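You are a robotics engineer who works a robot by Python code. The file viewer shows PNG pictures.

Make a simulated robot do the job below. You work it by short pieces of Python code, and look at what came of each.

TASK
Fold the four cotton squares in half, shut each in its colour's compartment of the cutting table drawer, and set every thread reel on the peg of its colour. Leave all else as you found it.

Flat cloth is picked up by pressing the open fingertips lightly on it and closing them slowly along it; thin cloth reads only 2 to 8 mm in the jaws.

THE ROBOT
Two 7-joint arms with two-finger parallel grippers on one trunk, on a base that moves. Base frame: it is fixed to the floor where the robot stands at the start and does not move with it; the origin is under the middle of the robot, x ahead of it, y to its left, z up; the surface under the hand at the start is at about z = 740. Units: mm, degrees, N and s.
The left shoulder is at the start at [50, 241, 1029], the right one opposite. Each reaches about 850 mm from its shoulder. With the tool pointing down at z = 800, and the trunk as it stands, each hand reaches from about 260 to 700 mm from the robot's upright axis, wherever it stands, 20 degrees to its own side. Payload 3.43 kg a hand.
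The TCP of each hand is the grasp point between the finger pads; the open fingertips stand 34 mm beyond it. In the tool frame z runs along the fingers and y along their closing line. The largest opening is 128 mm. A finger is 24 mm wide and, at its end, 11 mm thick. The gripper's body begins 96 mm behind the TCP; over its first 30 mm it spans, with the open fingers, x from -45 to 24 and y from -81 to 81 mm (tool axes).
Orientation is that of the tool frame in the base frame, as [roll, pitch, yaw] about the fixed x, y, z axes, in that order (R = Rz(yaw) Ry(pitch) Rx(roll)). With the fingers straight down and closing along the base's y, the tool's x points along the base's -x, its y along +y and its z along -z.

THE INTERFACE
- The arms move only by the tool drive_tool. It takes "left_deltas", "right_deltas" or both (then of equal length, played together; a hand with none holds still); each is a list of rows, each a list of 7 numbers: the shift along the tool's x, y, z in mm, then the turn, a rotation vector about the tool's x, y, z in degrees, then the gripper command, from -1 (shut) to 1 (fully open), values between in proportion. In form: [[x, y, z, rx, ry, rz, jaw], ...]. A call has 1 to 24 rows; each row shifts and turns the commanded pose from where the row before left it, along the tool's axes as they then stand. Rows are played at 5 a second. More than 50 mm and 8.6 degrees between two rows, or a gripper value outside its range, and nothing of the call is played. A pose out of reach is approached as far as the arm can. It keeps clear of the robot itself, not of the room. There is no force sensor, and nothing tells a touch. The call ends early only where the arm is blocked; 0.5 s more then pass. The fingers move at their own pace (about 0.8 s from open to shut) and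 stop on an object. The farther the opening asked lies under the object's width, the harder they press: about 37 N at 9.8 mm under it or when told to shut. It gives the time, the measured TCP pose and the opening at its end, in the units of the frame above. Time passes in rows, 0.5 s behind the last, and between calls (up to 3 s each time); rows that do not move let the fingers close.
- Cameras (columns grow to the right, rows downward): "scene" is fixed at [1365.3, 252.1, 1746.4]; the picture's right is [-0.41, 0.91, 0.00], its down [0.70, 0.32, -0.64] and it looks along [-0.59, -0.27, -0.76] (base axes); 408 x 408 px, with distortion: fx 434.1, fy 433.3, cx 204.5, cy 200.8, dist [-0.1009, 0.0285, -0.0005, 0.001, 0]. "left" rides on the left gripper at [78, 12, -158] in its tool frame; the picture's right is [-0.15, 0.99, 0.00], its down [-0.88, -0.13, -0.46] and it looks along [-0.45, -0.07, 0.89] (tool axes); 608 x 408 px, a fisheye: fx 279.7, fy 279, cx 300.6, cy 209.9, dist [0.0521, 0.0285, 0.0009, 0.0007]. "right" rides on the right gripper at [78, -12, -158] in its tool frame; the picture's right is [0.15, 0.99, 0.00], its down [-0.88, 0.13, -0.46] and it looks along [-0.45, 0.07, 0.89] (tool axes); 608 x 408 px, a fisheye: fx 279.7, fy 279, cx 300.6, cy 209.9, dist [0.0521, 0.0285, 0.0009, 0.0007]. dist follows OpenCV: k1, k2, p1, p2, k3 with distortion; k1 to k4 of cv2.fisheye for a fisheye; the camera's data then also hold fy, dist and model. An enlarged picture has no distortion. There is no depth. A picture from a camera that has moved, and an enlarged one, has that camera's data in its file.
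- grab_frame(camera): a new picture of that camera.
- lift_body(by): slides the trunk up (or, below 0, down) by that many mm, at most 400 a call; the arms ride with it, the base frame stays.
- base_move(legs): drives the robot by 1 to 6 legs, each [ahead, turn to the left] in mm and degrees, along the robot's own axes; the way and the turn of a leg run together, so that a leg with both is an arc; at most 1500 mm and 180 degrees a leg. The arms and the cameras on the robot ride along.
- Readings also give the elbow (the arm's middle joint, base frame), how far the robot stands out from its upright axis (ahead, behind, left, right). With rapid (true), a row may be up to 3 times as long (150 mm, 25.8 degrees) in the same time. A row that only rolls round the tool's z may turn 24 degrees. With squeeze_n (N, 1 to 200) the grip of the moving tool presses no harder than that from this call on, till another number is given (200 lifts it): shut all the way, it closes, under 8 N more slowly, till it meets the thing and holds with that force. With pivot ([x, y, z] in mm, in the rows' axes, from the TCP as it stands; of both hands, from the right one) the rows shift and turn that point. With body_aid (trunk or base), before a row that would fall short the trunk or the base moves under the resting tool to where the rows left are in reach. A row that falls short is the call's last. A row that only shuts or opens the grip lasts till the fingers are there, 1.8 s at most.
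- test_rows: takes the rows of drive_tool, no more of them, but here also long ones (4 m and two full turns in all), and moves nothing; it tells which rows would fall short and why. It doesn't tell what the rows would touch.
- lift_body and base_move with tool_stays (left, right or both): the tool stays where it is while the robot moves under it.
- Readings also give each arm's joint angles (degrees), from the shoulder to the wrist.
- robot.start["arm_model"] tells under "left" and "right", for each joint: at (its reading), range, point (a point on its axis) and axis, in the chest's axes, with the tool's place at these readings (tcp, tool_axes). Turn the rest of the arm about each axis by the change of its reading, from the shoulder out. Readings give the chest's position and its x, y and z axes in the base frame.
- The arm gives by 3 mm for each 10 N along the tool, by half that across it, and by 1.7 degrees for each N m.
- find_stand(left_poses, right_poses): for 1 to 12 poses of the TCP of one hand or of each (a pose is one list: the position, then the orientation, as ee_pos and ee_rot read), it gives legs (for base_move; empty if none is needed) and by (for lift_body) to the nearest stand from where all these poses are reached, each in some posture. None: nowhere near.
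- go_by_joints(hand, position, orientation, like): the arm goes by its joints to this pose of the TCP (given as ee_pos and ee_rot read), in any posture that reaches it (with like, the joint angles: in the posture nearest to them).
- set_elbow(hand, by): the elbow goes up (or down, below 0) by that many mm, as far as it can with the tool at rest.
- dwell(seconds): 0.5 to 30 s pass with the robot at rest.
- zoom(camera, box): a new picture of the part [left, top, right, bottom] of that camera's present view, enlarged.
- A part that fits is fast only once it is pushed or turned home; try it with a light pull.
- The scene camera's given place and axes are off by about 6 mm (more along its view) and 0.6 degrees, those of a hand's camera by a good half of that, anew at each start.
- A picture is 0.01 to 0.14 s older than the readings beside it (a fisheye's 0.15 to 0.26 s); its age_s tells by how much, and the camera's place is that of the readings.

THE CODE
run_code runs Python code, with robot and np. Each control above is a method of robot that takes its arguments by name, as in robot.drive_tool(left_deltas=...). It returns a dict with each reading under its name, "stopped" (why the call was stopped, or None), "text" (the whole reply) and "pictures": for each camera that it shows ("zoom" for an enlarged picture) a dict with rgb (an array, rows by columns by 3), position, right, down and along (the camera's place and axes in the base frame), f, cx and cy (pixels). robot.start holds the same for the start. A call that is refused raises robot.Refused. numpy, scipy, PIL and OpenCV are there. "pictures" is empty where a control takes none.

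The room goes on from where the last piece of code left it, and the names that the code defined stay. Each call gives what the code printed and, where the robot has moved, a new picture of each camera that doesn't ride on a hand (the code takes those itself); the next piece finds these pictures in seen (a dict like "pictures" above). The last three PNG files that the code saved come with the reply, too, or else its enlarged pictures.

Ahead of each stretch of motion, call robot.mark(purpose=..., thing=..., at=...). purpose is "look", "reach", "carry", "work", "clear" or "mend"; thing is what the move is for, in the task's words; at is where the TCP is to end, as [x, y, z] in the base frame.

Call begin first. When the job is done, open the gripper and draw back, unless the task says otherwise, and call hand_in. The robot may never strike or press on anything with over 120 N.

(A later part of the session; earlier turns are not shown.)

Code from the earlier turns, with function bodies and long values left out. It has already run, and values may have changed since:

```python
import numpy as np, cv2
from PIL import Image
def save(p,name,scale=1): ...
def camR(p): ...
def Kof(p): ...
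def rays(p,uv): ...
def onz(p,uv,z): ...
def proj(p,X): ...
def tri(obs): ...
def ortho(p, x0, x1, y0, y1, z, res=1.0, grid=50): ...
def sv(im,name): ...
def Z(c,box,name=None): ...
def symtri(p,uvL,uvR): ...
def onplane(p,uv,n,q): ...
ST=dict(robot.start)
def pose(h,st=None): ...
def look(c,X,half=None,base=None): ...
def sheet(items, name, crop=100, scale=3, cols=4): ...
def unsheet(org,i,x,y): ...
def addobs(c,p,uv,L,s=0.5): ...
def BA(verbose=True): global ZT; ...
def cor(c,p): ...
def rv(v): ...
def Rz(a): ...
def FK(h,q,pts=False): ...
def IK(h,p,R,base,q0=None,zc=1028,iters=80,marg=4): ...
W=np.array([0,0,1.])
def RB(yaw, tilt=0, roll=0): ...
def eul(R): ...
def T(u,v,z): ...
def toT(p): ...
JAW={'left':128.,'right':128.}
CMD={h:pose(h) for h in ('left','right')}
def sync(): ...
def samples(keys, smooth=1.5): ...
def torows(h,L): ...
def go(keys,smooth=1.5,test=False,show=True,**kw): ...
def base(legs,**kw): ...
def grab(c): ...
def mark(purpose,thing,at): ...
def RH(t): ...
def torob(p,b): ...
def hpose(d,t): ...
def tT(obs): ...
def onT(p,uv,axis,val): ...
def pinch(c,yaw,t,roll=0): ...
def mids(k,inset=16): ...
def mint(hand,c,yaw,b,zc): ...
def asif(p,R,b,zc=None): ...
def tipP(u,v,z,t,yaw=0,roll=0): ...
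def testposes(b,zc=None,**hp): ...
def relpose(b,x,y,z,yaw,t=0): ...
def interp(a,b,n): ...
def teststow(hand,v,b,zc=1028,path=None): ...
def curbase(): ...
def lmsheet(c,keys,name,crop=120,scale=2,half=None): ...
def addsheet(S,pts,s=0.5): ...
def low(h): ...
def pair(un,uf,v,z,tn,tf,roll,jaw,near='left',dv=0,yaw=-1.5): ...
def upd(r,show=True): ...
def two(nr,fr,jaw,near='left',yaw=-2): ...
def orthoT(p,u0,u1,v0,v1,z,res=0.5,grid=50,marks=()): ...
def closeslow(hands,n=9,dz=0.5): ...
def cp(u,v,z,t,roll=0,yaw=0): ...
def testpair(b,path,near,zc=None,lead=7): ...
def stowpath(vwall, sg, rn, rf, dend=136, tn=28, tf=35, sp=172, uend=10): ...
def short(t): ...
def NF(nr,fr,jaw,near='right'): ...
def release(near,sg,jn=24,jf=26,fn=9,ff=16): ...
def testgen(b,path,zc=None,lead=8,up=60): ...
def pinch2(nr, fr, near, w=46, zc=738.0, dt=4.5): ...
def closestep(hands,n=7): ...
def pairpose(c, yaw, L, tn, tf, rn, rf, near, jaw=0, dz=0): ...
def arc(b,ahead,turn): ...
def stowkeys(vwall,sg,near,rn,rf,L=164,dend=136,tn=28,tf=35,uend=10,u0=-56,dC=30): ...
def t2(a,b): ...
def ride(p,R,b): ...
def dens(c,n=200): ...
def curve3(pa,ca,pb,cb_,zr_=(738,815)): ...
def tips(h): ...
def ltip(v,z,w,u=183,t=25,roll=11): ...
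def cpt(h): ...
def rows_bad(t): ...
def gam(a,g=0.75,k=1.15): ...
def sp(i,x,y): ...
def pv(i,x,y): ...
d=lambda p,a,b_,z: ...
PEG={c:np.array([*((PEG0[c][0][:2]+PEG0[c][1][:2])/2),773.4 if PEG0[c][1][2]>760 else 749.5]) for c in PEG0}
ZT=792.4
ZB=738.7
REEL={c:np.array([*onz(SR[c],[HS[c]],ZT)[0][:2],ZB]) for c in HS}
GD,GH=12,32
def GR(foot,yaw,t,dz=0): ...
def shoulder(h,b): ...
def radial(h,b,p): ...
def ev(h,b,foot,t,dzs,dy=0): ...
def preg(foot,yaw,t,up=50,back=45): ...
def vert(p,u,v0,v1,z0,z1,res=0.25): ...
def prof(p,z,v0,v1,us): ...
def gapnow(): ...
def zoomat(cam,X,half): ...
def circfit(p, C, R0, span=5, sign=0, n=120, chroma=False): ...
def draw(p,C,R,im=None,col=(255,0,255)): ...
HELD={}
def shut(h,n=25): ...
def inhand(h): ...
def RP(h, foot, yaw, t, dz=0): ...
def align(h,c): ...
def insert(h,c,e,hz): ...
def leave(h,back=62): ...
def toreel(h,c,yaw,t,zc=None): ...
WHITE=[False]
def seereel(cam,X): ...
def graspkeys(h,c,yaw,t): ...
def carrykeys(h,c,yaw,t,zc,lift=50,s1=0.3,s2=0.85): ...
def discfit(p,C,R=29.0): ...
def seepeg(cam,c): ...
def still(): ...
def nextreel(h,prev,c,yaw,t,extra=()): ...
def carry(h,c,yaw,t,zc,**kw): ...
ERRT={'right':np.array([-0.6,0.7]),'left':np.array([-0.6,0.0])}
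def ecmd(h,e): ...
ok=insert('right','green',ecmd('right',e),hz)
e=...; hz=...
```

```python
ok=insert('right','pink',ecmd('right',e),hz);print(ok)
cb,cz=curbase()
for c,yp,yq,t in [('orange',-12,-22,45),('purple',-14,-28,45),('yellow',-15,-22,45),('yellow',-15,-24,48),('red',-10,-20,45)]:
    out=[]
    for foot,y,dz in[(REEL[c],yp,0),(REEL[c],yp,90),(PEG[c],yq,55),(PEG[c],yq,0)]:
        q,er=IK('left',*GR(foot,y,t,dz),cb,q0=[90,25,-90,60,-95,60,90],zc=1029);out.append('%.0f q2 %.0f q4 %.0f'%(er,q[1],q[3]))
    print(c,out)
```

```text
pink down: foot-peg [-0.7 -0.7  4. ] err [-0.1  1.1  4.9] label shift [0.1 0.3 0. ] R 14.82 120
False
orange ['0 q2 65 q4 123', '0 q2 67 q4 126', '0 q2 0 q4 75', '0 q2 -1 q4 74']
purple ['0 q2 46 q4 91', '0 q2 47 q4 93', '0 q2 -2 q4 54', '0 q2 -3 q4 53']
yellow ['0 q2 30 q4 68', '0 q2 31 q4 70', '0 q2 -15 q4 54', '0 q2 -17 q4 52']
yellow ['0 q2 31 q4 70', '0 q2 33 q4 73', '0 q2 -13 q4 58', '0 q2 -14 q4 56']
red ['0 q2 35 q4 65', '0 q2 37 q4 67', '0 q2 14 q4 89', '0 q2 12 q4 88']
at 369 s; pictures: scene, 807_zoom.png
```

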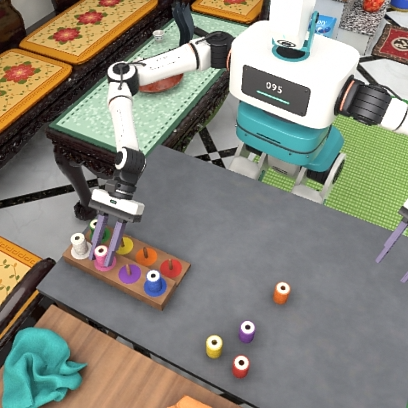

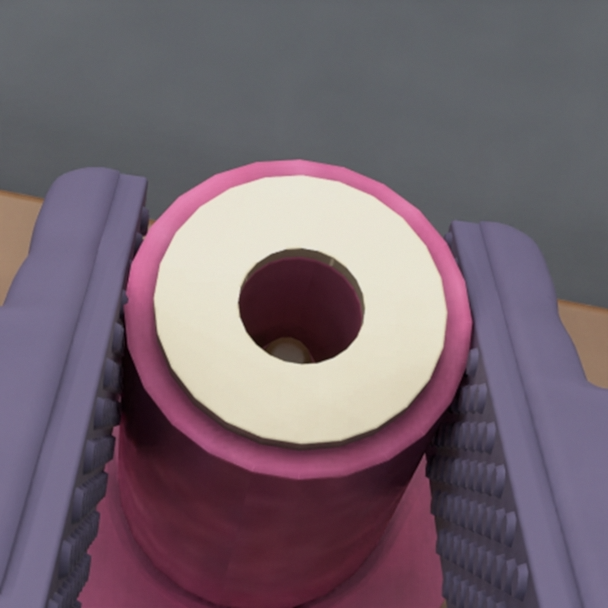

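```python
p,R=CMD['right'];p=p-W*2.5
RPARK=(np.array([570,-385,885.]),RB(-18,32))
K1=[dict(right=(p,R,0),t=0.2),dict(right=(p,R,52),t=0.5)]
gk=graspkeys('left','orange',-12,45);pg=preg(REEL['orange'],-12,45,up=62,back=40)
l0=CMD['left'];li=interp(l0,pg,4)
K2=[dict(right=(p-R[:,2]*62,R,56),left=(*li[0],62),v=130),dict(right=(*interp((p-R[:,2]*62,R),RPARK,2)[0],60),left=(*pg,60),v=230),dict(right=(*RPARK,70),left=gk[0]['left'],v=230),gk[1]]
t=go(K1+K2,test=True)
if 'every row' in t['text']:
    mark('clear','pink thread reel',RPARK[0]);r=go(K1,smooth=0.5,show=False)
    mark('reach','orange thread reel',gk[1]['left'][0]);r=go(K2)
    if not r['stopped']:
        shut('left');WHITE[0]=False;im=inhand('left');Image.fromarray(im).save('h.png')
        if 32<ST['left_gripper_width']<37:
            e,hz=carry('left','orange',-22,45,808,lift=50,s1=0.2)
    zs=cor('scene',Z('scene',[55,195,215,335]));save(zs,'zs.png',2)
```

```text
17 rows; every row is in reach
t 373.8 stopped None base [239.5, 43.9, -9.9] chest [239.4, 47.4, 1030.6]
  left [808.2, 218.0, 781.2] T [341.7 115.5 781.2] [179.7, -44.8, -11.8] w 56.0 q [104.0, 62.0, -123.0, 123.0, -144.0, 54.0, 83.0]
  right [570.4, -386.1, 887.7] T [ 143.8 -502.8  887.7] [-179.8, -32.1, -18.0] w 69.2 q [101.0, 92.0, -87.0, 137.0, -106.0, 80.0, 54.0]
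  rows 14 err {'left': array([ 0.9, -0.4,  0. ]), 'right': array([ 0.4, -1.1,  2.7])}
t 375.7 stopped None base [239.5, 43.9, -9.9] chest [239.5, 47.4, 1030.6]
  left [808.1, 218.0, 781.4] T [341.6 115.5 781.4] [179.7, -44.8, -11.8] w 35.2 q [104.0, 62.0, -123.0, 123.0, -144.0, 54.0, 83.0]
  right [570.5, -386.0, 887.6] T [ 143.9 -502.7  887.6] [-179.8, -32.0, -18.0] w 69.2 q [101.0, 92.0, -87.0, 137.0, -106.0, 80.0, 54.0]
in hand [-0.8 -1.8  0. ] R 15.1 120 top in tool [13.4  2.  -2.2]
14 rows; every row is in reach
t 379.0 stopped None base [239.5, 43.9, -9.9] chest [240.0, 46.9, 1029.1]
  left [843.8, -145.4, 844.8] T [ 400.9 -244.8  844.8] [179.8, -44.9, -21.9] w 35.2 q [100.0, 0.0, -107.0, 75.0, -120.0, 59.0, 78.0]
  right [570.5, -386.1, 887.6] T [ 143.9 -502.8  887.6] [-179.8, -32.0, -18.0] w 69.2 q [101.0, 92.0, -87.0, 137.0, -105.0, 81.0, 54.0]
  rows 14 err {'left': array([0.6, 0.5, 0.6])}
orange reel [-0.6  0.7  0. ] 14.8 120 disc [-0.1 -2.1  0.3] 28.91 77 peg - hole [-1.1 -2.8] foot above board 54.6 lean [-0.1 -0. ]
at 379 s; pictures: scene, h.png, al.png, zs.png
```

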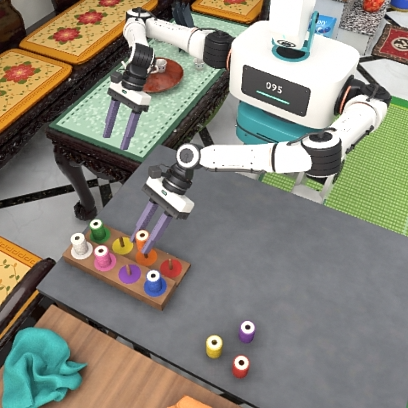

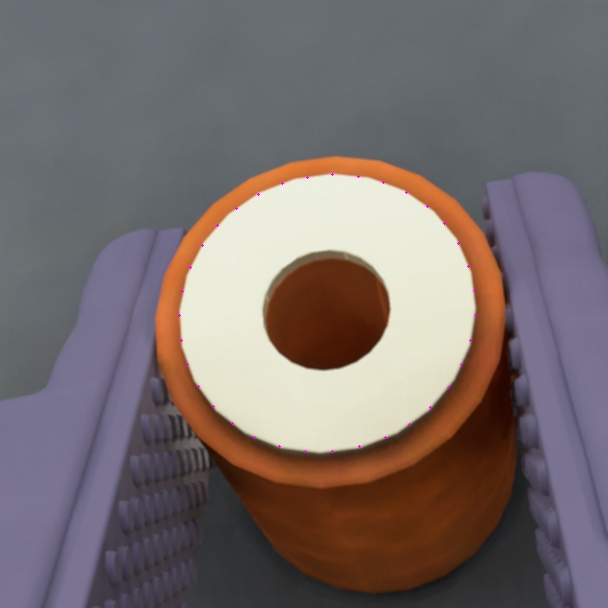

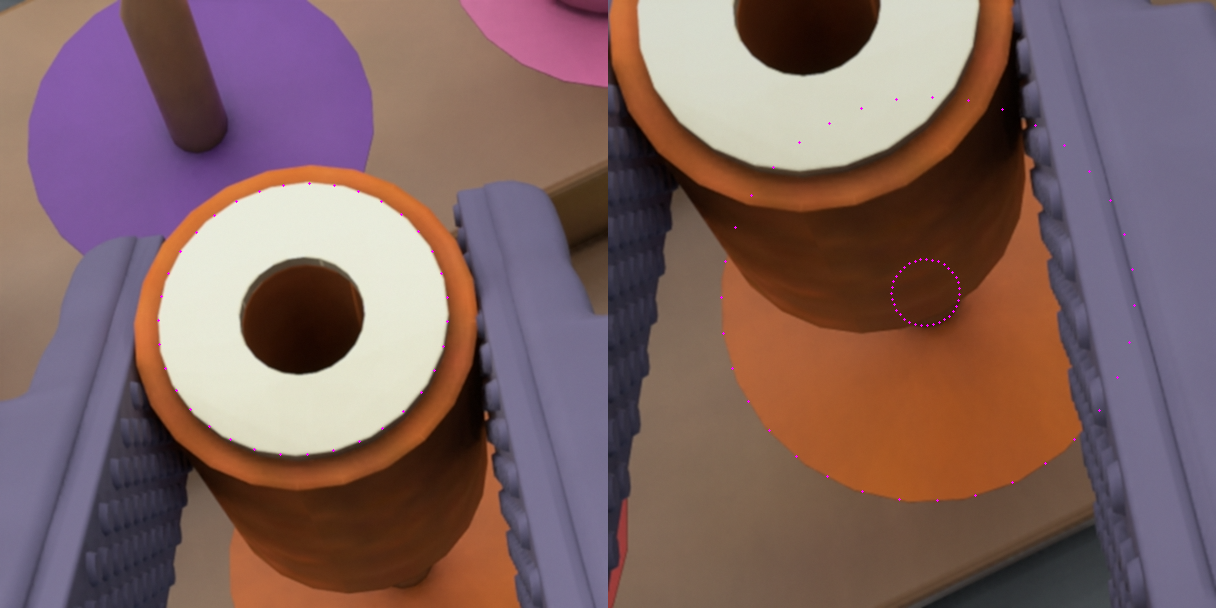

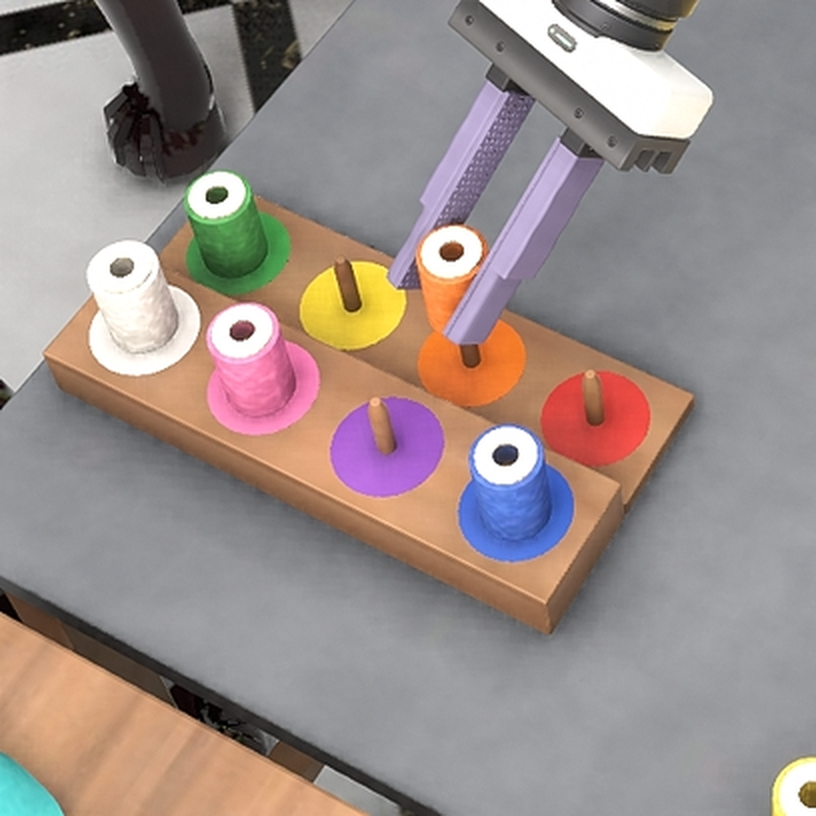

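```python
def inhand(h):
    p,R=pose(h);X=p+R[:,2]*GD;X[2]=ZT
    C,Rr,n,im=seereel(h,X);p,R=pose(h);top=R.T@(C-p);top[1]=0   # the fingers centre it on their closing line
    HELD[h]=dict(top=top,up=R.T@W)
    print('in hand',(C-X).round(1),'R',round(Rr,2),n,'top in tool',top.round(1));return im
def align(h,c):
    p,R=pose(h);top=p+R@HELD[h]['top'];cam=np.array(grab(h)['position'])
    C,Rr,n,im1=seereel(h,top);D,Rd,m,im2=seepeg(h,c)
    C2=cam+(C-cam)*(1+0.7*(15/Rr-1));D2=cam+(D-cam)*(1+0.5*(29/Rd-1))
    e=(D2-C2)[:2];e0=(PEG[c]-top)[:2];hz=C2[2]-(ZT-ZB)-PEG[c][2]
    print(c,'reel',(C-top).round(1),round(Rr,2),n,'disc',(D-PEG[c]).round(1),round(Rd,2),m,'peg - hole: seen',e.round(1),'by readings',e0.round(1),'foot above board',round(hz,1))
    Image.fromarray(np.hstack([im1,im2])).save('al.png');return e*0.7+e0*0.3,hz
def leave(h,back=62):
    p,R=CMD[h];return [{h:(p,R,49),'t':0.5},{h:(p-R[:,2]*back,R,54),'v':130}]
def insert(h,c,e,hz):
    p,R=CMD[h];d=np.array([*e,0]);z0=pose(h)[0][2]
    r=go([{h:(p+d-W*6,R,0),'v':30},{h:(p+d-W*18,R,0),'v':45},{h:(p+d-W*(hz+0.3),R,0),'v':75}],show=False)
    pm,Rm=pose(h);ft=(pm+Rm@HELD[h]['top'])-W*(ZT-ZB);left_=hz-(z0-pm[2])
    C,Rr,n,im=seereel(h,pm+Rm@HELD[h]['top']);Image.fromarray(im).save('dn.png')
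    print(c,'down: foot-peg',(ft-PEG[c]).round(1),'left',round(left_,1),'err',(pm-CMD[h][0]).round(1),'label shift',(C-(pm+Rm@HELD[h]['top'])).round(1),'R',round(Rr,2),n)
    return (not r['stopped']) and left_<4 and abs(Rr-15)<0.4 and n>90
ok=insert('left','orange',ecmd('left',np.array([-1.6,-2.6])),53.3);print(ok)
if ok and nextreel('left','orange','purple',-14,45):
    e,hz=carry('left','purple',-28,45,841,lift=65,s1=0.35,s2=0.92)
    zs=cor('scene',Z('scene',[55,195,215,335]));save(zs,'zs.png',2)
```

```text
orange down: foot-peg [-1.5 -2.1  2.9] left 1.5 err [-1.6  0.5  4.4] label shift [0.4 0.1 0. ] R 14.77 120
True
18 rows; every row is in reach
t 387.3 stopped None base [239.5, 43.9, -9.9] chest [239.8, 48.2, 1027.1]
  left [937.2, 173.8, 782.2] T [473.3  79.8 782.2] [-180.0, -45.2, -14.4] w 34.9 q [100.0, 44.0, -119.0, 92.0, -128.0, 40.0, 69.0]
  right [570.5, -386.1, 887.6] T [ 143.9 -502.8  887.6] [-179.7, -32.0, -18.0] w 69.2 q [101.0, 92.0, -87.0, 137.0, -105.0, 81.0, 54.0]
in hand [ 0.3 -0.9  0. ] R 14.98 120 top in tool [13.6  0.  -0.8]
13 rows; every row is in reach
t 390.2 stopped None base [239.5, 43.9, -9.9] chest [239.0, 47.7, 1029.9]
  left [918.5, -150.8, 868.1] T [ 475.8 -245.3  868.1] [-179.9, -45.2, -28.0] w 34.9 q [100.0, -3.0, -109.0, 55.0, -106.0, 48.0, 53.0]
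  right [570.6, -386.0, 887.6] T [ 144.  -502.7  887.6] [-179.7, -32.0, -18.0] w 69.2 q [101.0, 92.0, -87.0, 137.0, -106.0, 80.0, 54.0]
  rows 13 err {'left': array([ 1.6,  0.4, -0.8])}
purple reel [-1.3 -1.5  0. ] 15.08 120 disc [-1.  -2.8  0.3] 28.93 78 peg - hole: seen [-0.9 -2.1] by readings [-1.5 -0.6] foot above board 52.1
at 391 s; pictures: scene, h.png, al.png, zs.png
```

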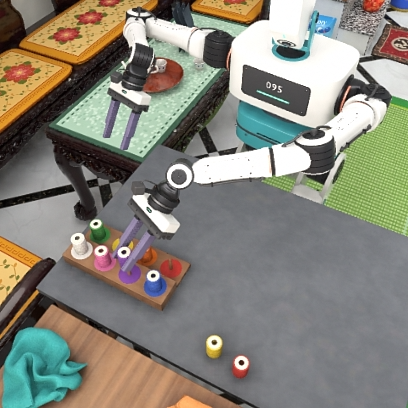

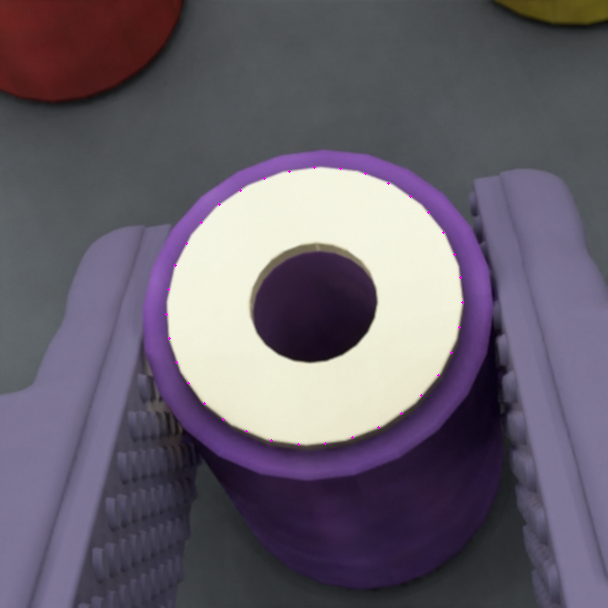

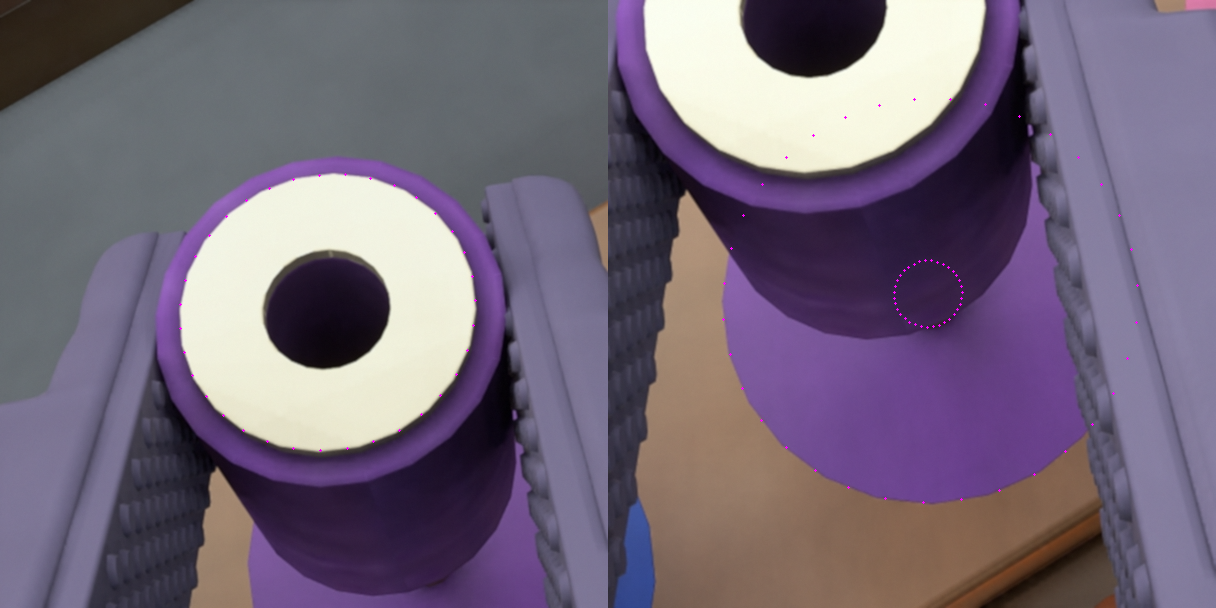

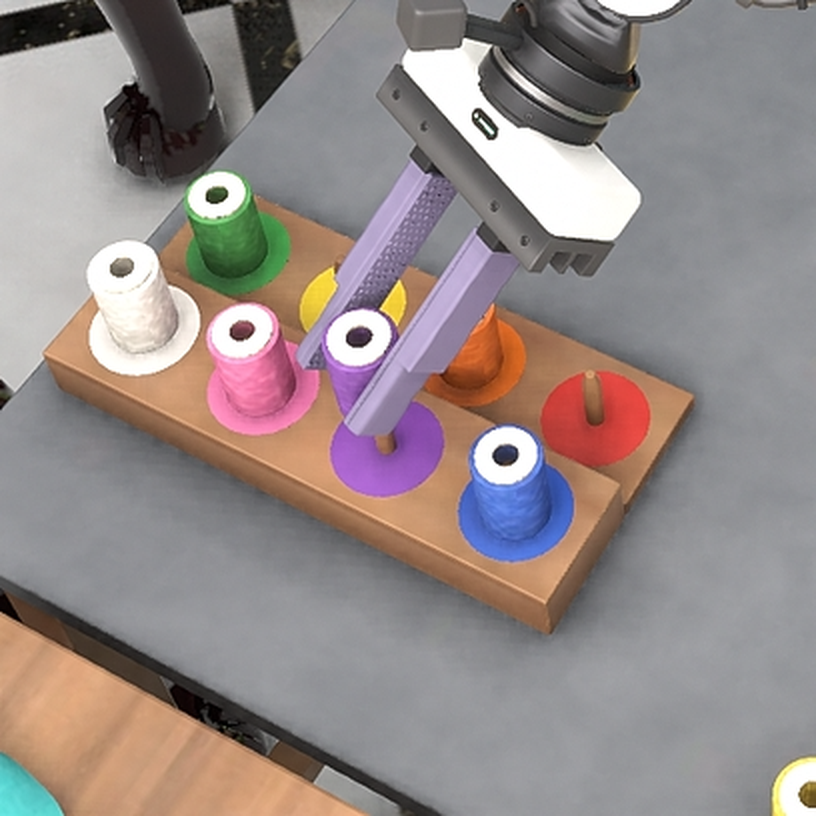

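```python
_leave=leave
leave=lambda h,back=80:_leave(h,back)
ok=insert('left','purple',ecmd('left',e),hz);print(ok)
ex=[dict(left=(np.array([915,0,876.]),RB(-21,46),58),v=230)]
if ok and nextreel('left','purple','yellow',-15,47,extra=ex):
    e,hz=carry('left','yellow',-23,47,842,lift=65,s1=0.25,s2=0.92)
    zs=cor('scene',Z('scene',[55,195,215,335]));save(zs,'zs.png',2)
```

```text
purple down: foot-peg [-0.  -2.   1.5] left 2.1 err [-0.6 -0.8  1.9] label shift [-0.8 -0.7  0. ] R 14.95 120
True
17 rows; every row is in reach
t 398.5 stopped None base [239.5, 43.9, -9.9] chest [239.1, 47.1, 1027.1]
  left [1003.0, 118.5, 780.9] T [542.6  29.  780.9] [-179.9, -46.8, -15.2] w 35.3 q [97.0, 28.0, -120.0, 70.0, -118.0, 33.0, 62.0]
  right [570.5, -386.1, 887.6] T [ 143.9 -502.8  887.6] [-179.8, -32.0, -17.9] w 69.2 q [101.0, 92.0, -87.0, 137.0, -105.0, 81.0, 54.0]
in hand [-1.7 -1.1  0. ] R 14.96 120 top in tool [13.5  0.  -2.5]
15 rows; every row is in reach
t 402.0 stopped None base [239.5, 43.9, -9.9] chest [239.2, 49.5, 1030.3]
  left [838.9, -225.1, 844.6] T [ 401.2 -324.6  844.6] [179.9, -46.9, -23.0] w 35.3 q [100.0, -16.0, -112.0, 56.0, -114.0, 54.0, 76.0]
  right [570.5, -386.0, 887.7] T [ 143.9 -502.7  887.7] [-179.7, -32.1, -18.0] w 69.2 q [101.0, 92.0, -87.0, 137.0, -106.0, 80.0, 54.0]
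  rows 15 err {'left': array([ 0.9, -0.3,  0.9])}
yellow reel [-0.9 -0.4  0. ] 14.97 120 disc [-1.6 -2.   0.3] 28.89 78 peg - hole: seen [-1.8 -1.5] by readings [-1.1  0.2] foot above board 52.6
at 402 s; pictures: scene, h.png, al.png, zs.png
```

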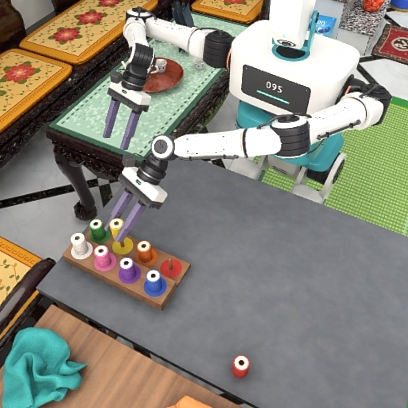

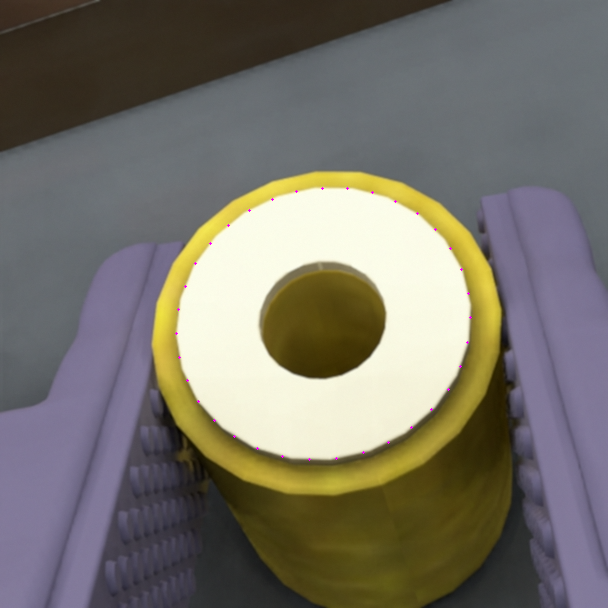

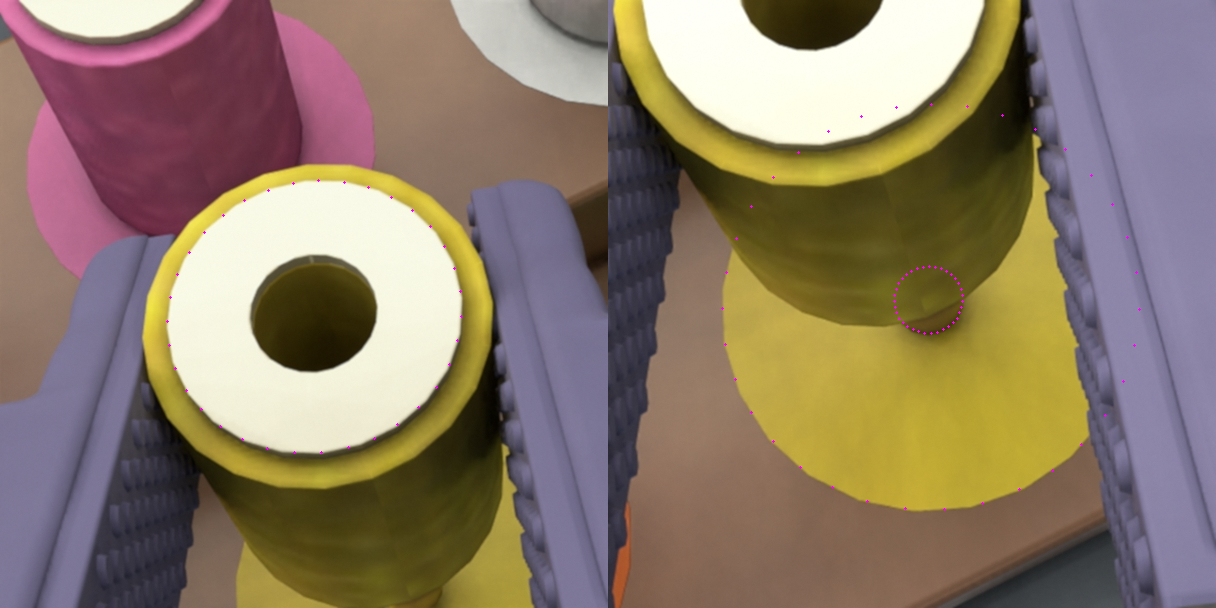

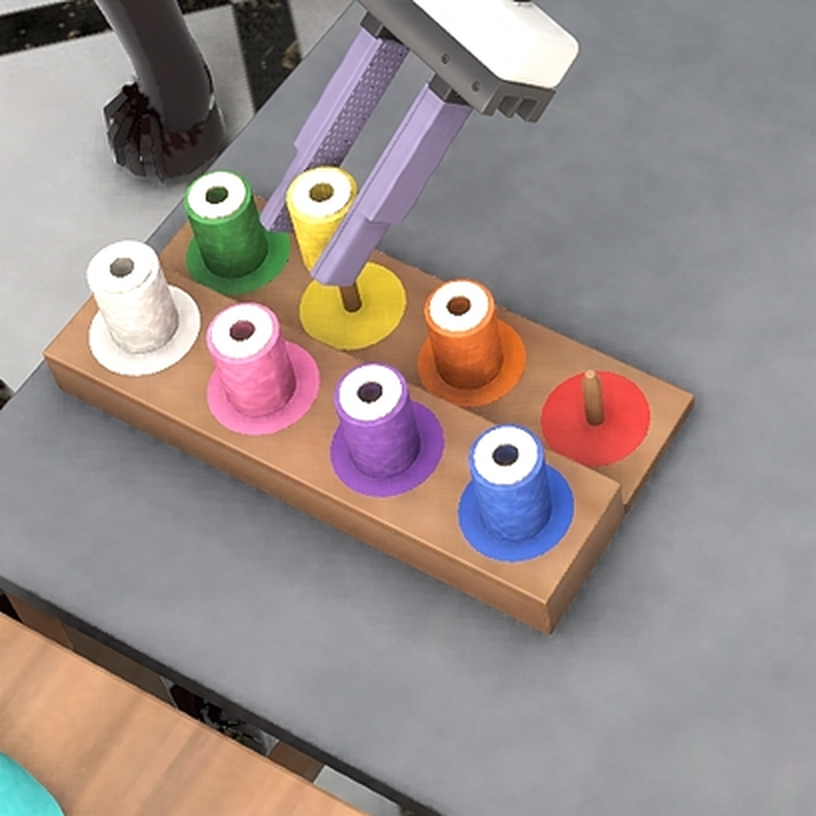

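```python
ok=insert('left','yellow',ecmd('left',e),hz);print(ok)
ex=[dict(left=(np.array([840,-60,866.]),RB(-19,46),58),v=230)]
if ok and nextreel('left','yellow','red',-10,45,extra=ex):
    e,hz=carry('left','red',-19,45,838,lift=55,s1=0.35,s2=0.94)
    zs=cor('scene',Z('scene',[55,195,215,335]));save(zs,'zs.png',2)
```

```text
yellow down: foot-peg [-0.  -2.7  1. ] left 0.8 err [ 0.3 -1.6  1.9] label shift [1.1 0.3 0. ] R 15.01 120
True
21 rows; every row is in reach
t 411.1 stopped None base [239.5, 43.9, -9.9] chest [239.0, 48.1, 1028.8]
  left [1022.8, 190.3, 782.3] T [557.6 101.9 782.3] [179.9, -44.8, -10.0] w 34.2 q [98.0, 32.0, -122.0, 65.0, -108.0, 32.0, 53.0]
  right [570.5, -386.1, 887.6] T [ 143.9 -502.8  887.6] [-179.7, -32.1, -18.0] w 69.2 q [101.0, 92.0, -87.0, 137.0, -105.0, 81.0, 54.0]
in hand [-2.7 -0.4  0. ] R 15.01 120 top in tool [11.3  0.  -3. ]
13 rows; every row is in reach
t 414.1 stopped None base [239.5, 43.9, -9.9] chest [239.5, 46.9, 1029.4]
  left [849.2, -71.5, 845.3] T [ 401.5 -170.7  845.3] [179.8, -44.8, -18.9] w 34.1 q [109.0, 9.0, -117.0, 88.0, -119.0, 54.0, 86.0]
  right [570.5, -386.1, 887.6] T [ 143.9 -502.8  887.6] [-179.7, -32.1, -18.0] w 69.2 q [101.0, 92.0, -87.0, 137.0, -106.0, 80.0, 54.0]
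  rows 13 err {'left': array([0.1, 0.1, 0.2])}
red reel [-0.2 -2.   0. ] 14.62 120 disc [-0.5 -2.2  0.3] 28.78 79 peg - hole: seen [-1.3 -0.4] by readings [-0.1 -0.3] foot above board 49.4
at 415 s; pictures: scene, h.png, al.png, zs.png
```

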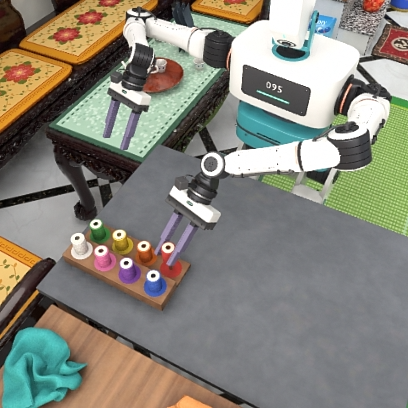

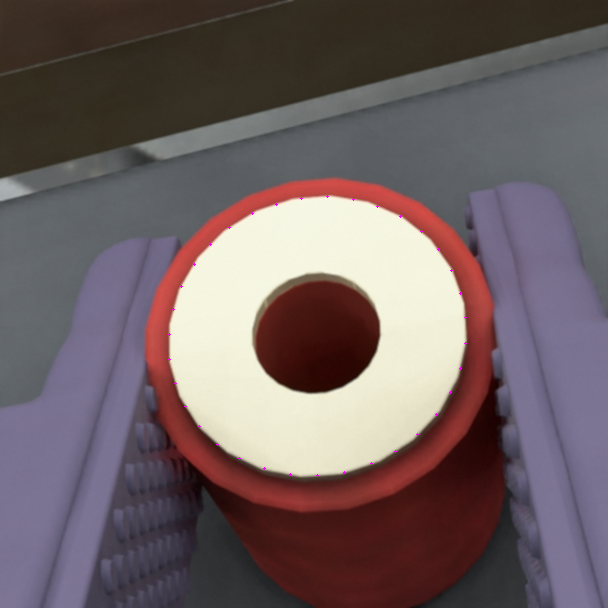

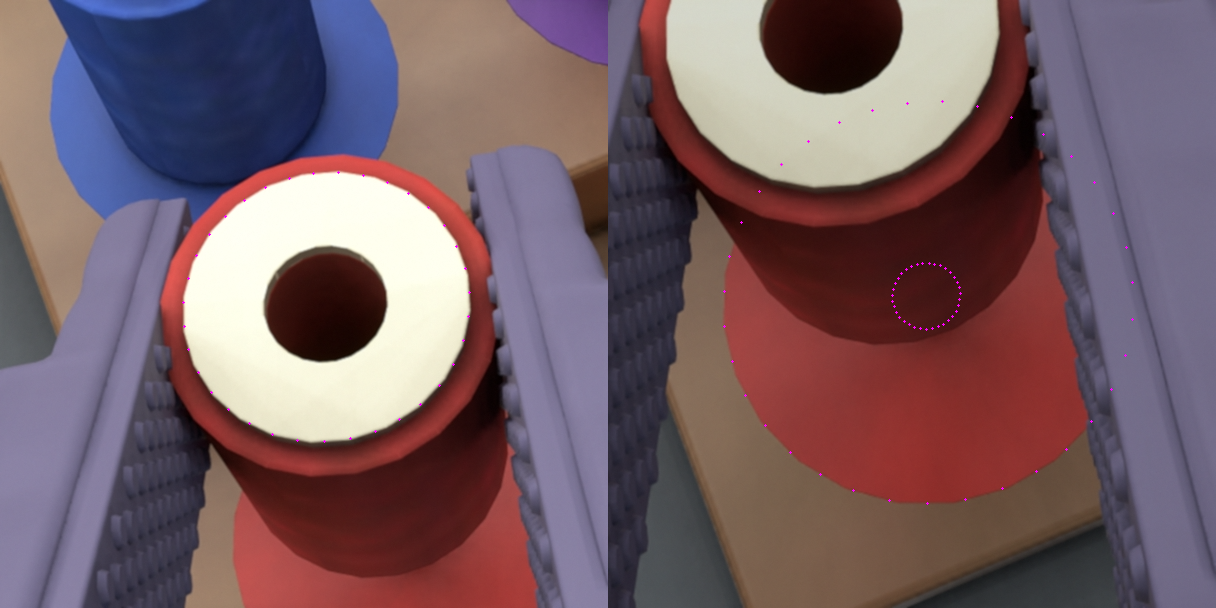

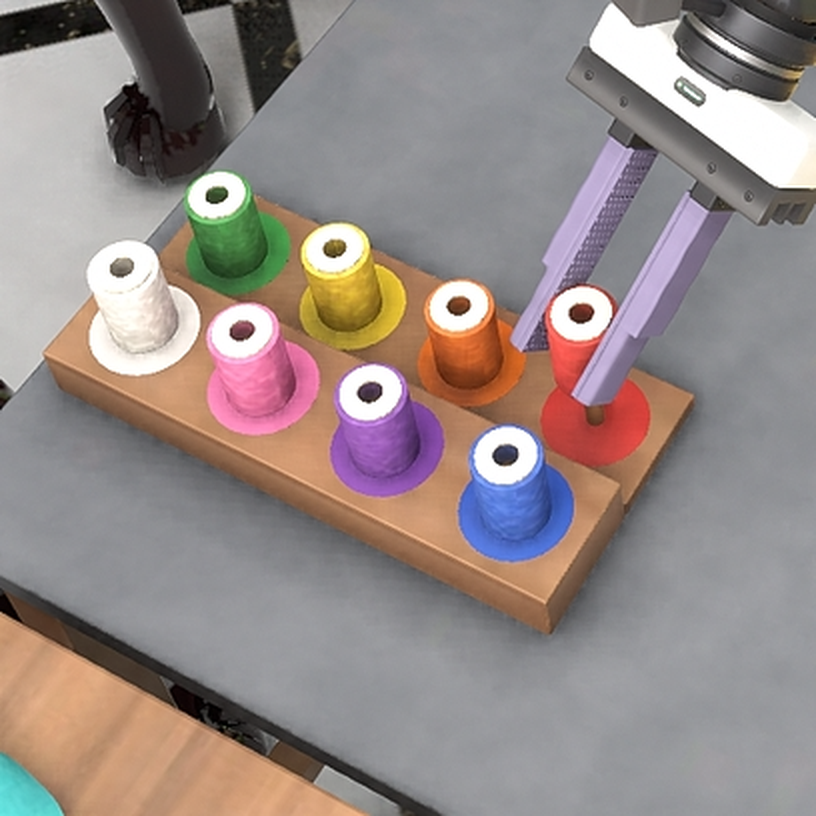

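```python
p,R=pose('left');top=p+R@HELD['left']['top']
zh=zoomat('left',top-W*15,42);zs=zoomat('scene',top-W*20,50)
C,Rr,n=circfit(zh,top,14.8,3.5,sign=-1);C2,R2,n2=circfit(zs,top,15,4,sign=-1)
X,er=tri([(zh,proj(zh,C[None])[0]),(zs,proj(zs,C2[None])[0])]);print('label',X.round(1),er.round(1),'pred',top.round(1),'peg',PEG['red'],Rr,R2)
cam=np.array(zh['position']);C3=cam+(C-cam)*15/Rr;print(C3.round(1))
im=draw(zh,C3,15);im=draw(zh,C3-W*52,18,im,(0,255,0));im2=draw(zs,X,15);im2=draw(zs,X-W*52,18,im2,(0,255,0))
Image.fromarray(np.hstack([im,cv2.resize(im2,(608,608))])).save('al.png')
```

```text
label [856.1 -74.7 850.8] [0.8 0.8] pred [854.8 -73.2 855.4] peg [854.7 -73.5 749.5] 14.649245155537288 15.064579880747328
[856.  -75.4 851.7]
at 415 s; pictures: al.png
```

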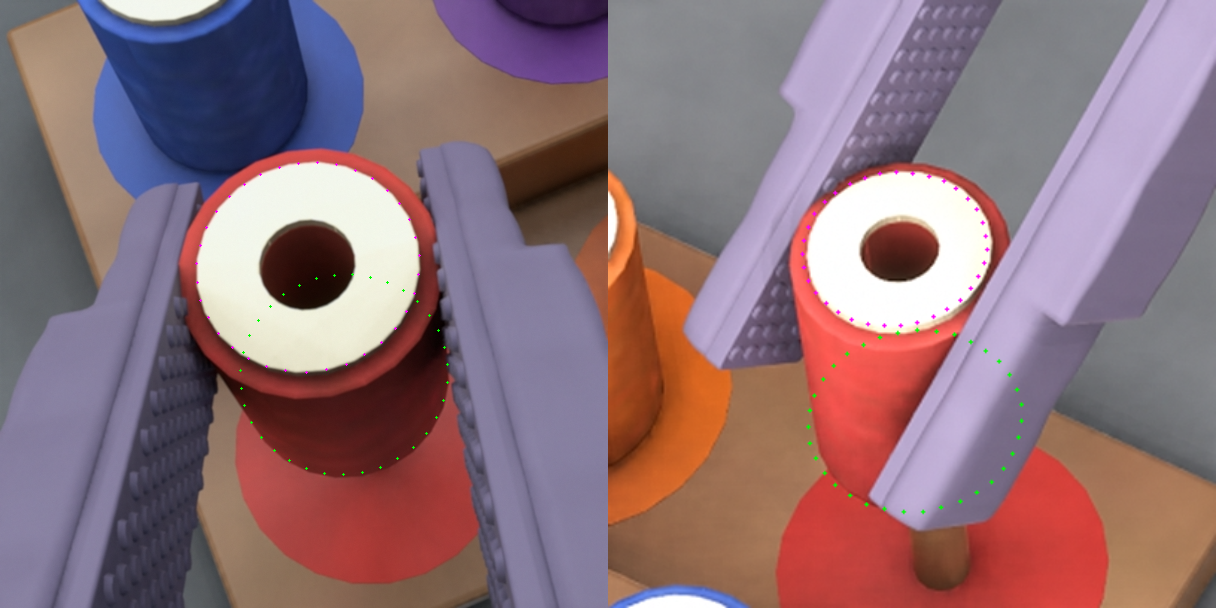

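```python
HELD['left']['top']=R.T@(np.array([855.8,-73.6,851.3])-p)
ok=insert('left','red',ecmd('left',np.array([-1.2,-0.2])),48.0);print(ok)
if ok:
    K=leave('left');p1,R1=K[-1]['left'][:2]
    LP=(np.array([640,200,900.]),RB(-15,32))
    K+=[dict(left=(*LP,128),right=(None,None,128),v=220)]
    t=go(K,test=True)
    if 'every row' in t['text']:
        mark('clear','red thread reel',LP[0]);r=go(K)
zs=cor('scene',Z('scene',[55,195,215,335]));save(zs,'zs.png',2)
ps=grab('scene');save(ps,'s.png',2.2)
```

```text
red down: foot-peg [ 0.6 -0.3  0.8] left 0.7 err [0.1 0.1 1.2] label shift [-0.5 -2.4  0. ] R 15.03 120
True
14 rows; left hand would fall short: row 13, 14 (row 13: joint 4 at its end (1 is at the shoulder); short by 21.0 mm and 1.0 degrees; the last pose is in reach with the trunk moved by -50.0 mm; with body_aid the robot looks for a place from which the rows are in reach)
at 416 s; pictures: scene, dn.png, zs.png, s.png
```

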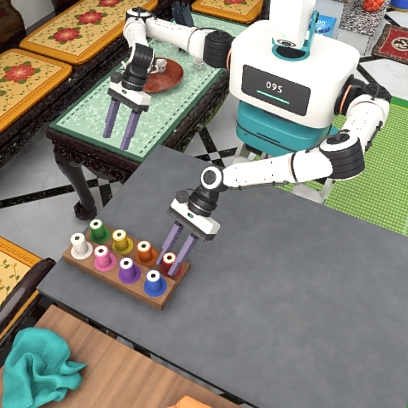

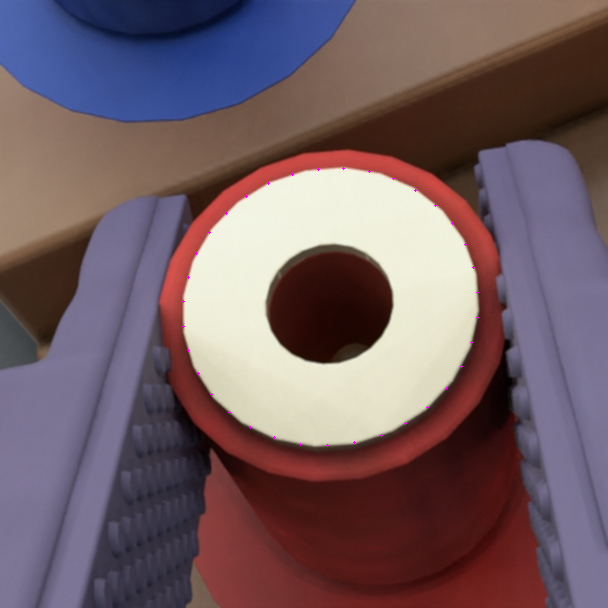

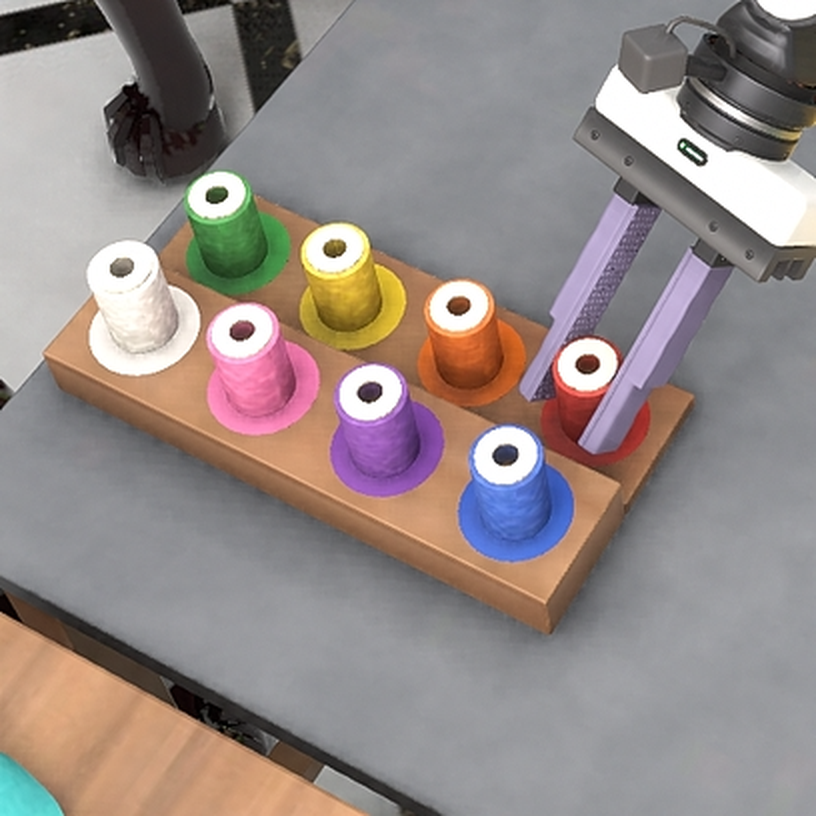

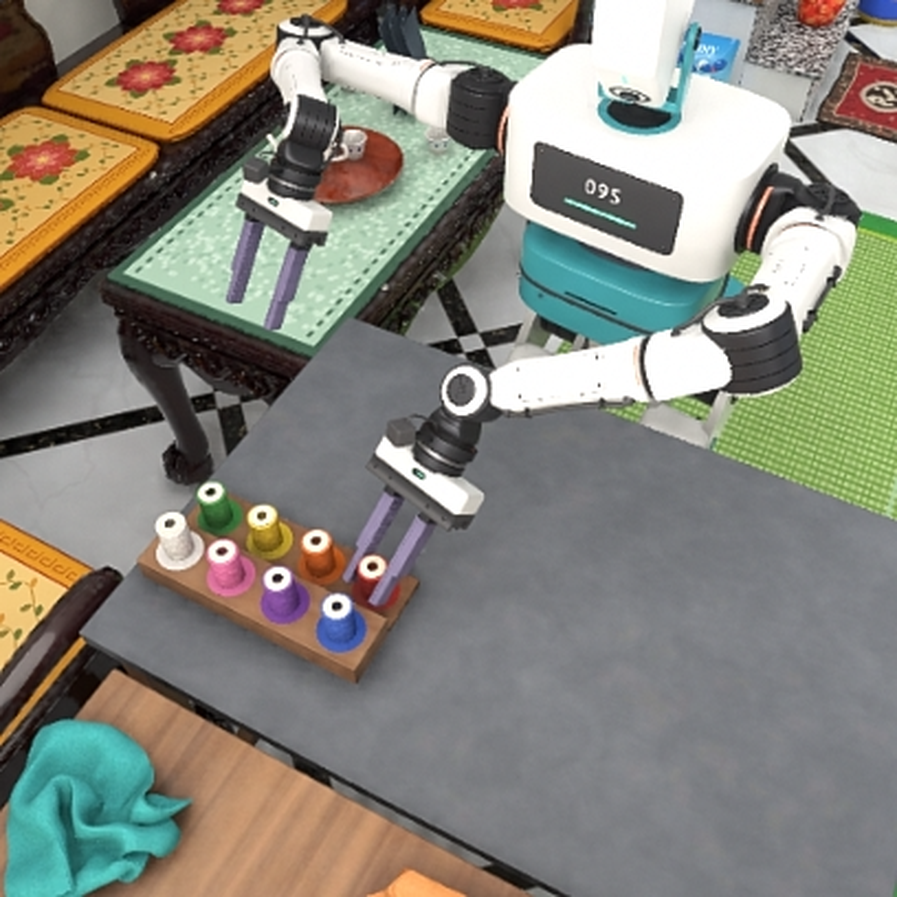

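```python
K=leave('left')
LP=(np.array([690,70,900.]),RB(-19,30))
K+=[dict(left=(*LP,128),right=(None,None,128),v=200)]
t=go(K,test=True)
if 'every row' in t['text']:
    mark('clear','red thread reel',LP[0]);r=go(K)
zs=cor('scene',Z('scene',[55,195,215,335]));save(zs,'zs.png',2)
ps=grab('scene')
a=np.array(Image.fromarray(robot.start['pictures']['scene']['rgb']).resize((816,816),Image.LANCZOS));b_=np.array(Image.fromarray(ps['rgb']).resize((816,816),Image.LANCZOS))
Image.fromarray(np.hstack([a,b_])).save('cmp.png')
for c in PEG:
    X=PEG[c]+W*(ZT-ZB);z_=zoomat('scene',X,30);WHITE[0]=(c=='white')
    C,Rr,n=circfit(z_,X,6.45,3,sign=1) if c=='white' else circfit(z_,X,15,3.5,sign=-1)
    print(c,(C-X)[:2].round(1),round(Rr,1),n)
pl=grab('left');save(pl,'l.png',1.4)
```

```text
12 rows; every row is in reach
t 419.2 stopped None base [239.5, 43.9, -9.9] chest [238.8, 48.2, 1030.6]
  left [688.8, 70.8, 903.2] T [232.1 -39.1 903.2] [179.8, -30.1, -19.1] w 127.7 q [127.0, 36.0, -112.0, 127.0, -97.0, 68.0, 84.0]
  right [570.5, -386.1, 888.1] T [ 143.9 -502.8  888.1] [-179.6, -32.0, -18.0] w 128.0 q [101.0, 92.0, -87.0, 137.0, -106.0, 80.0, 54.0]
  rows 12 err {'left': array([-1.2,  0.8,  3.2]), 'right': array([ 0.5, -1.1,  3.1])}
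red [-1.7  0.2] 15.0 113
orange [ 0.7 -1. ] 15.0 111
yellow [ 0.4 -1.9] 15.0 119
green [ 0.4 -2.1] 15.0 120
blue [ 0.4 -0.2] 15.3 101
purple [ 1.  -0.9] 15.1 95
pink [ 0.8 -1.1] 15.0 115
white [-2.  -1.5] 6.5 120
at 419 s; pictures: scene, zs.png, cmp.png, l.png
```

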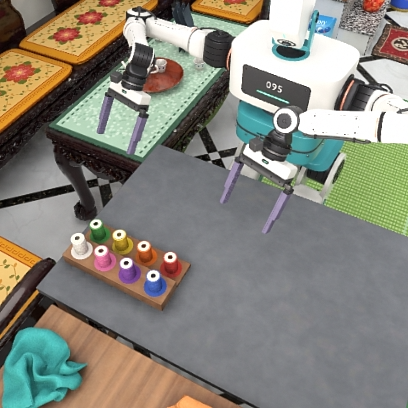

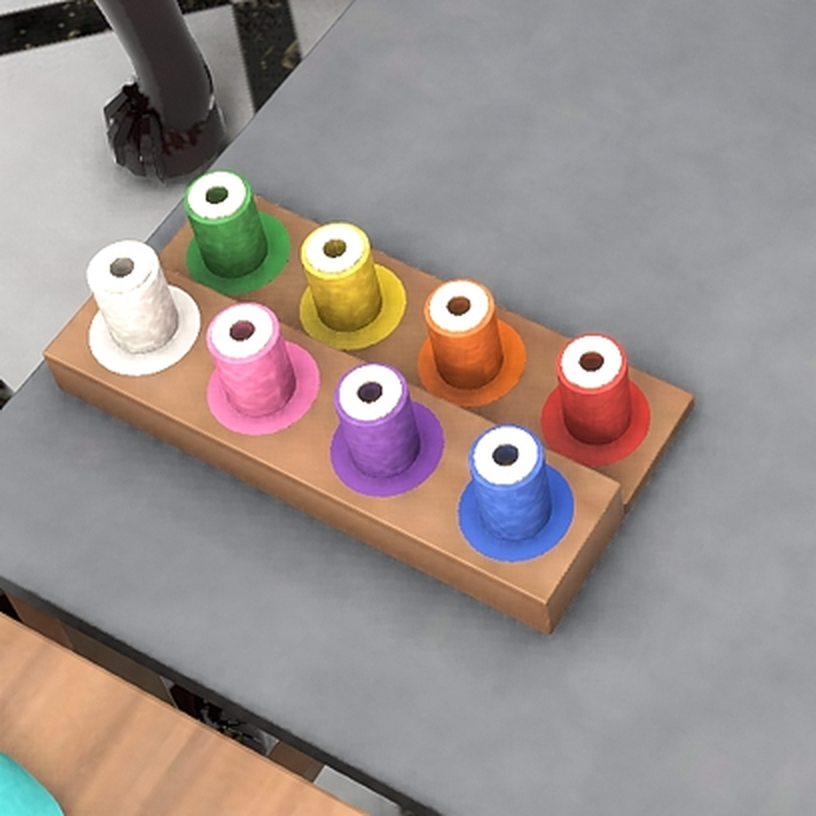

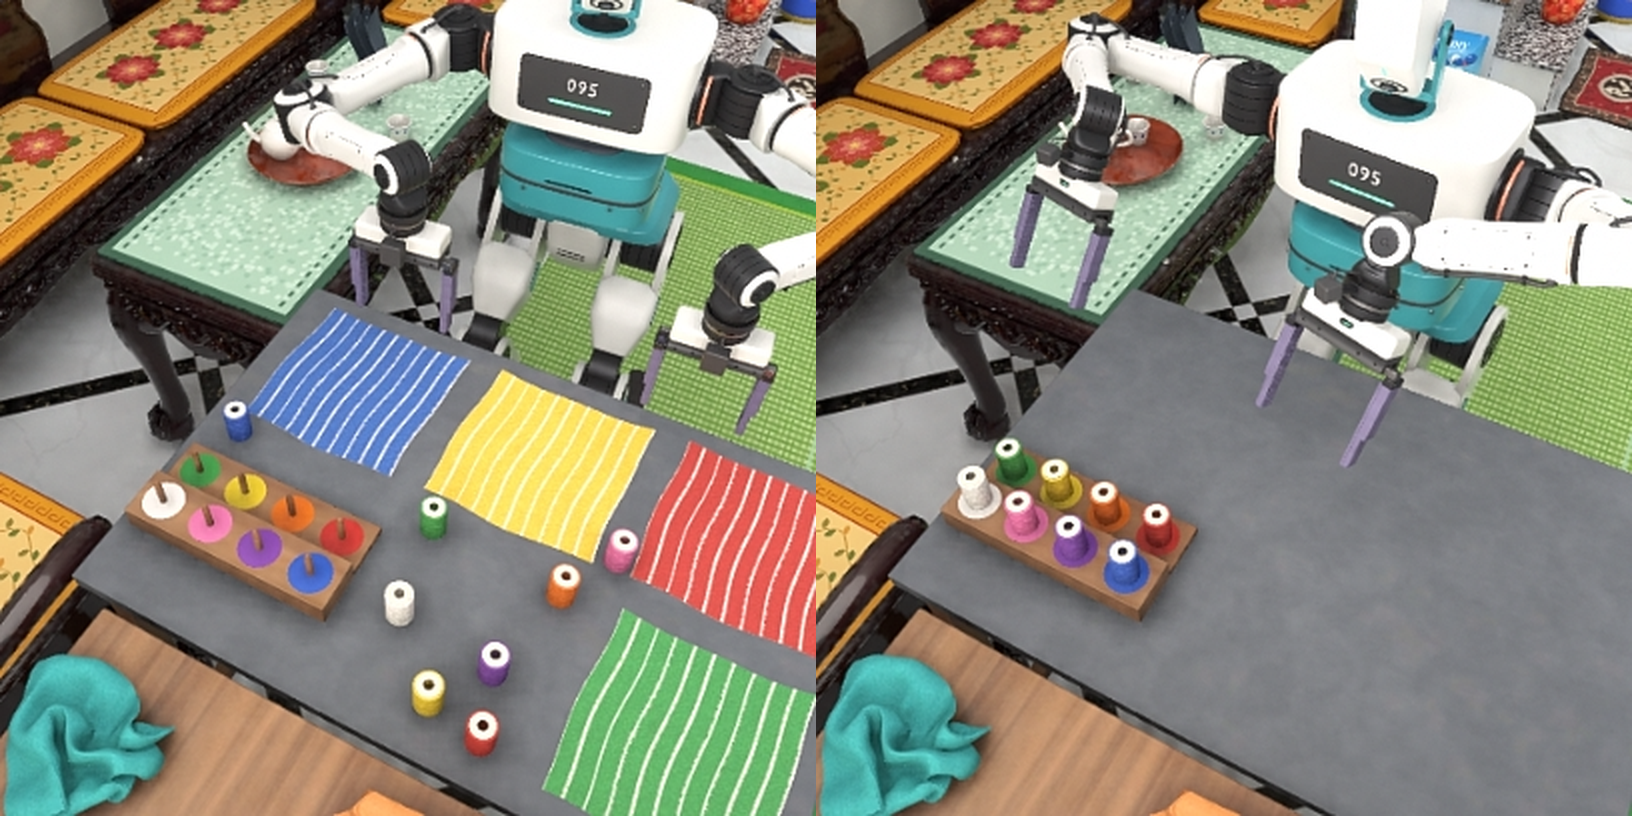

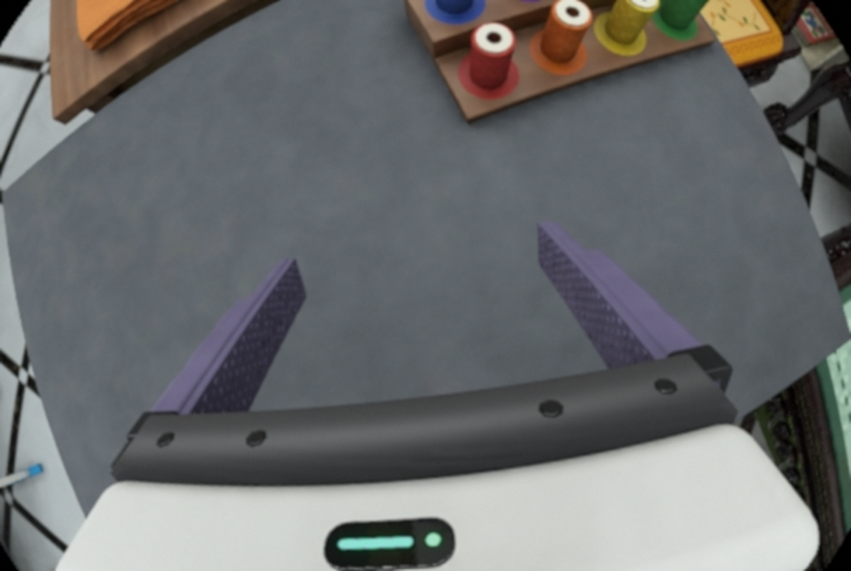

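Request:
hand_in()

```text
Handed in.
```

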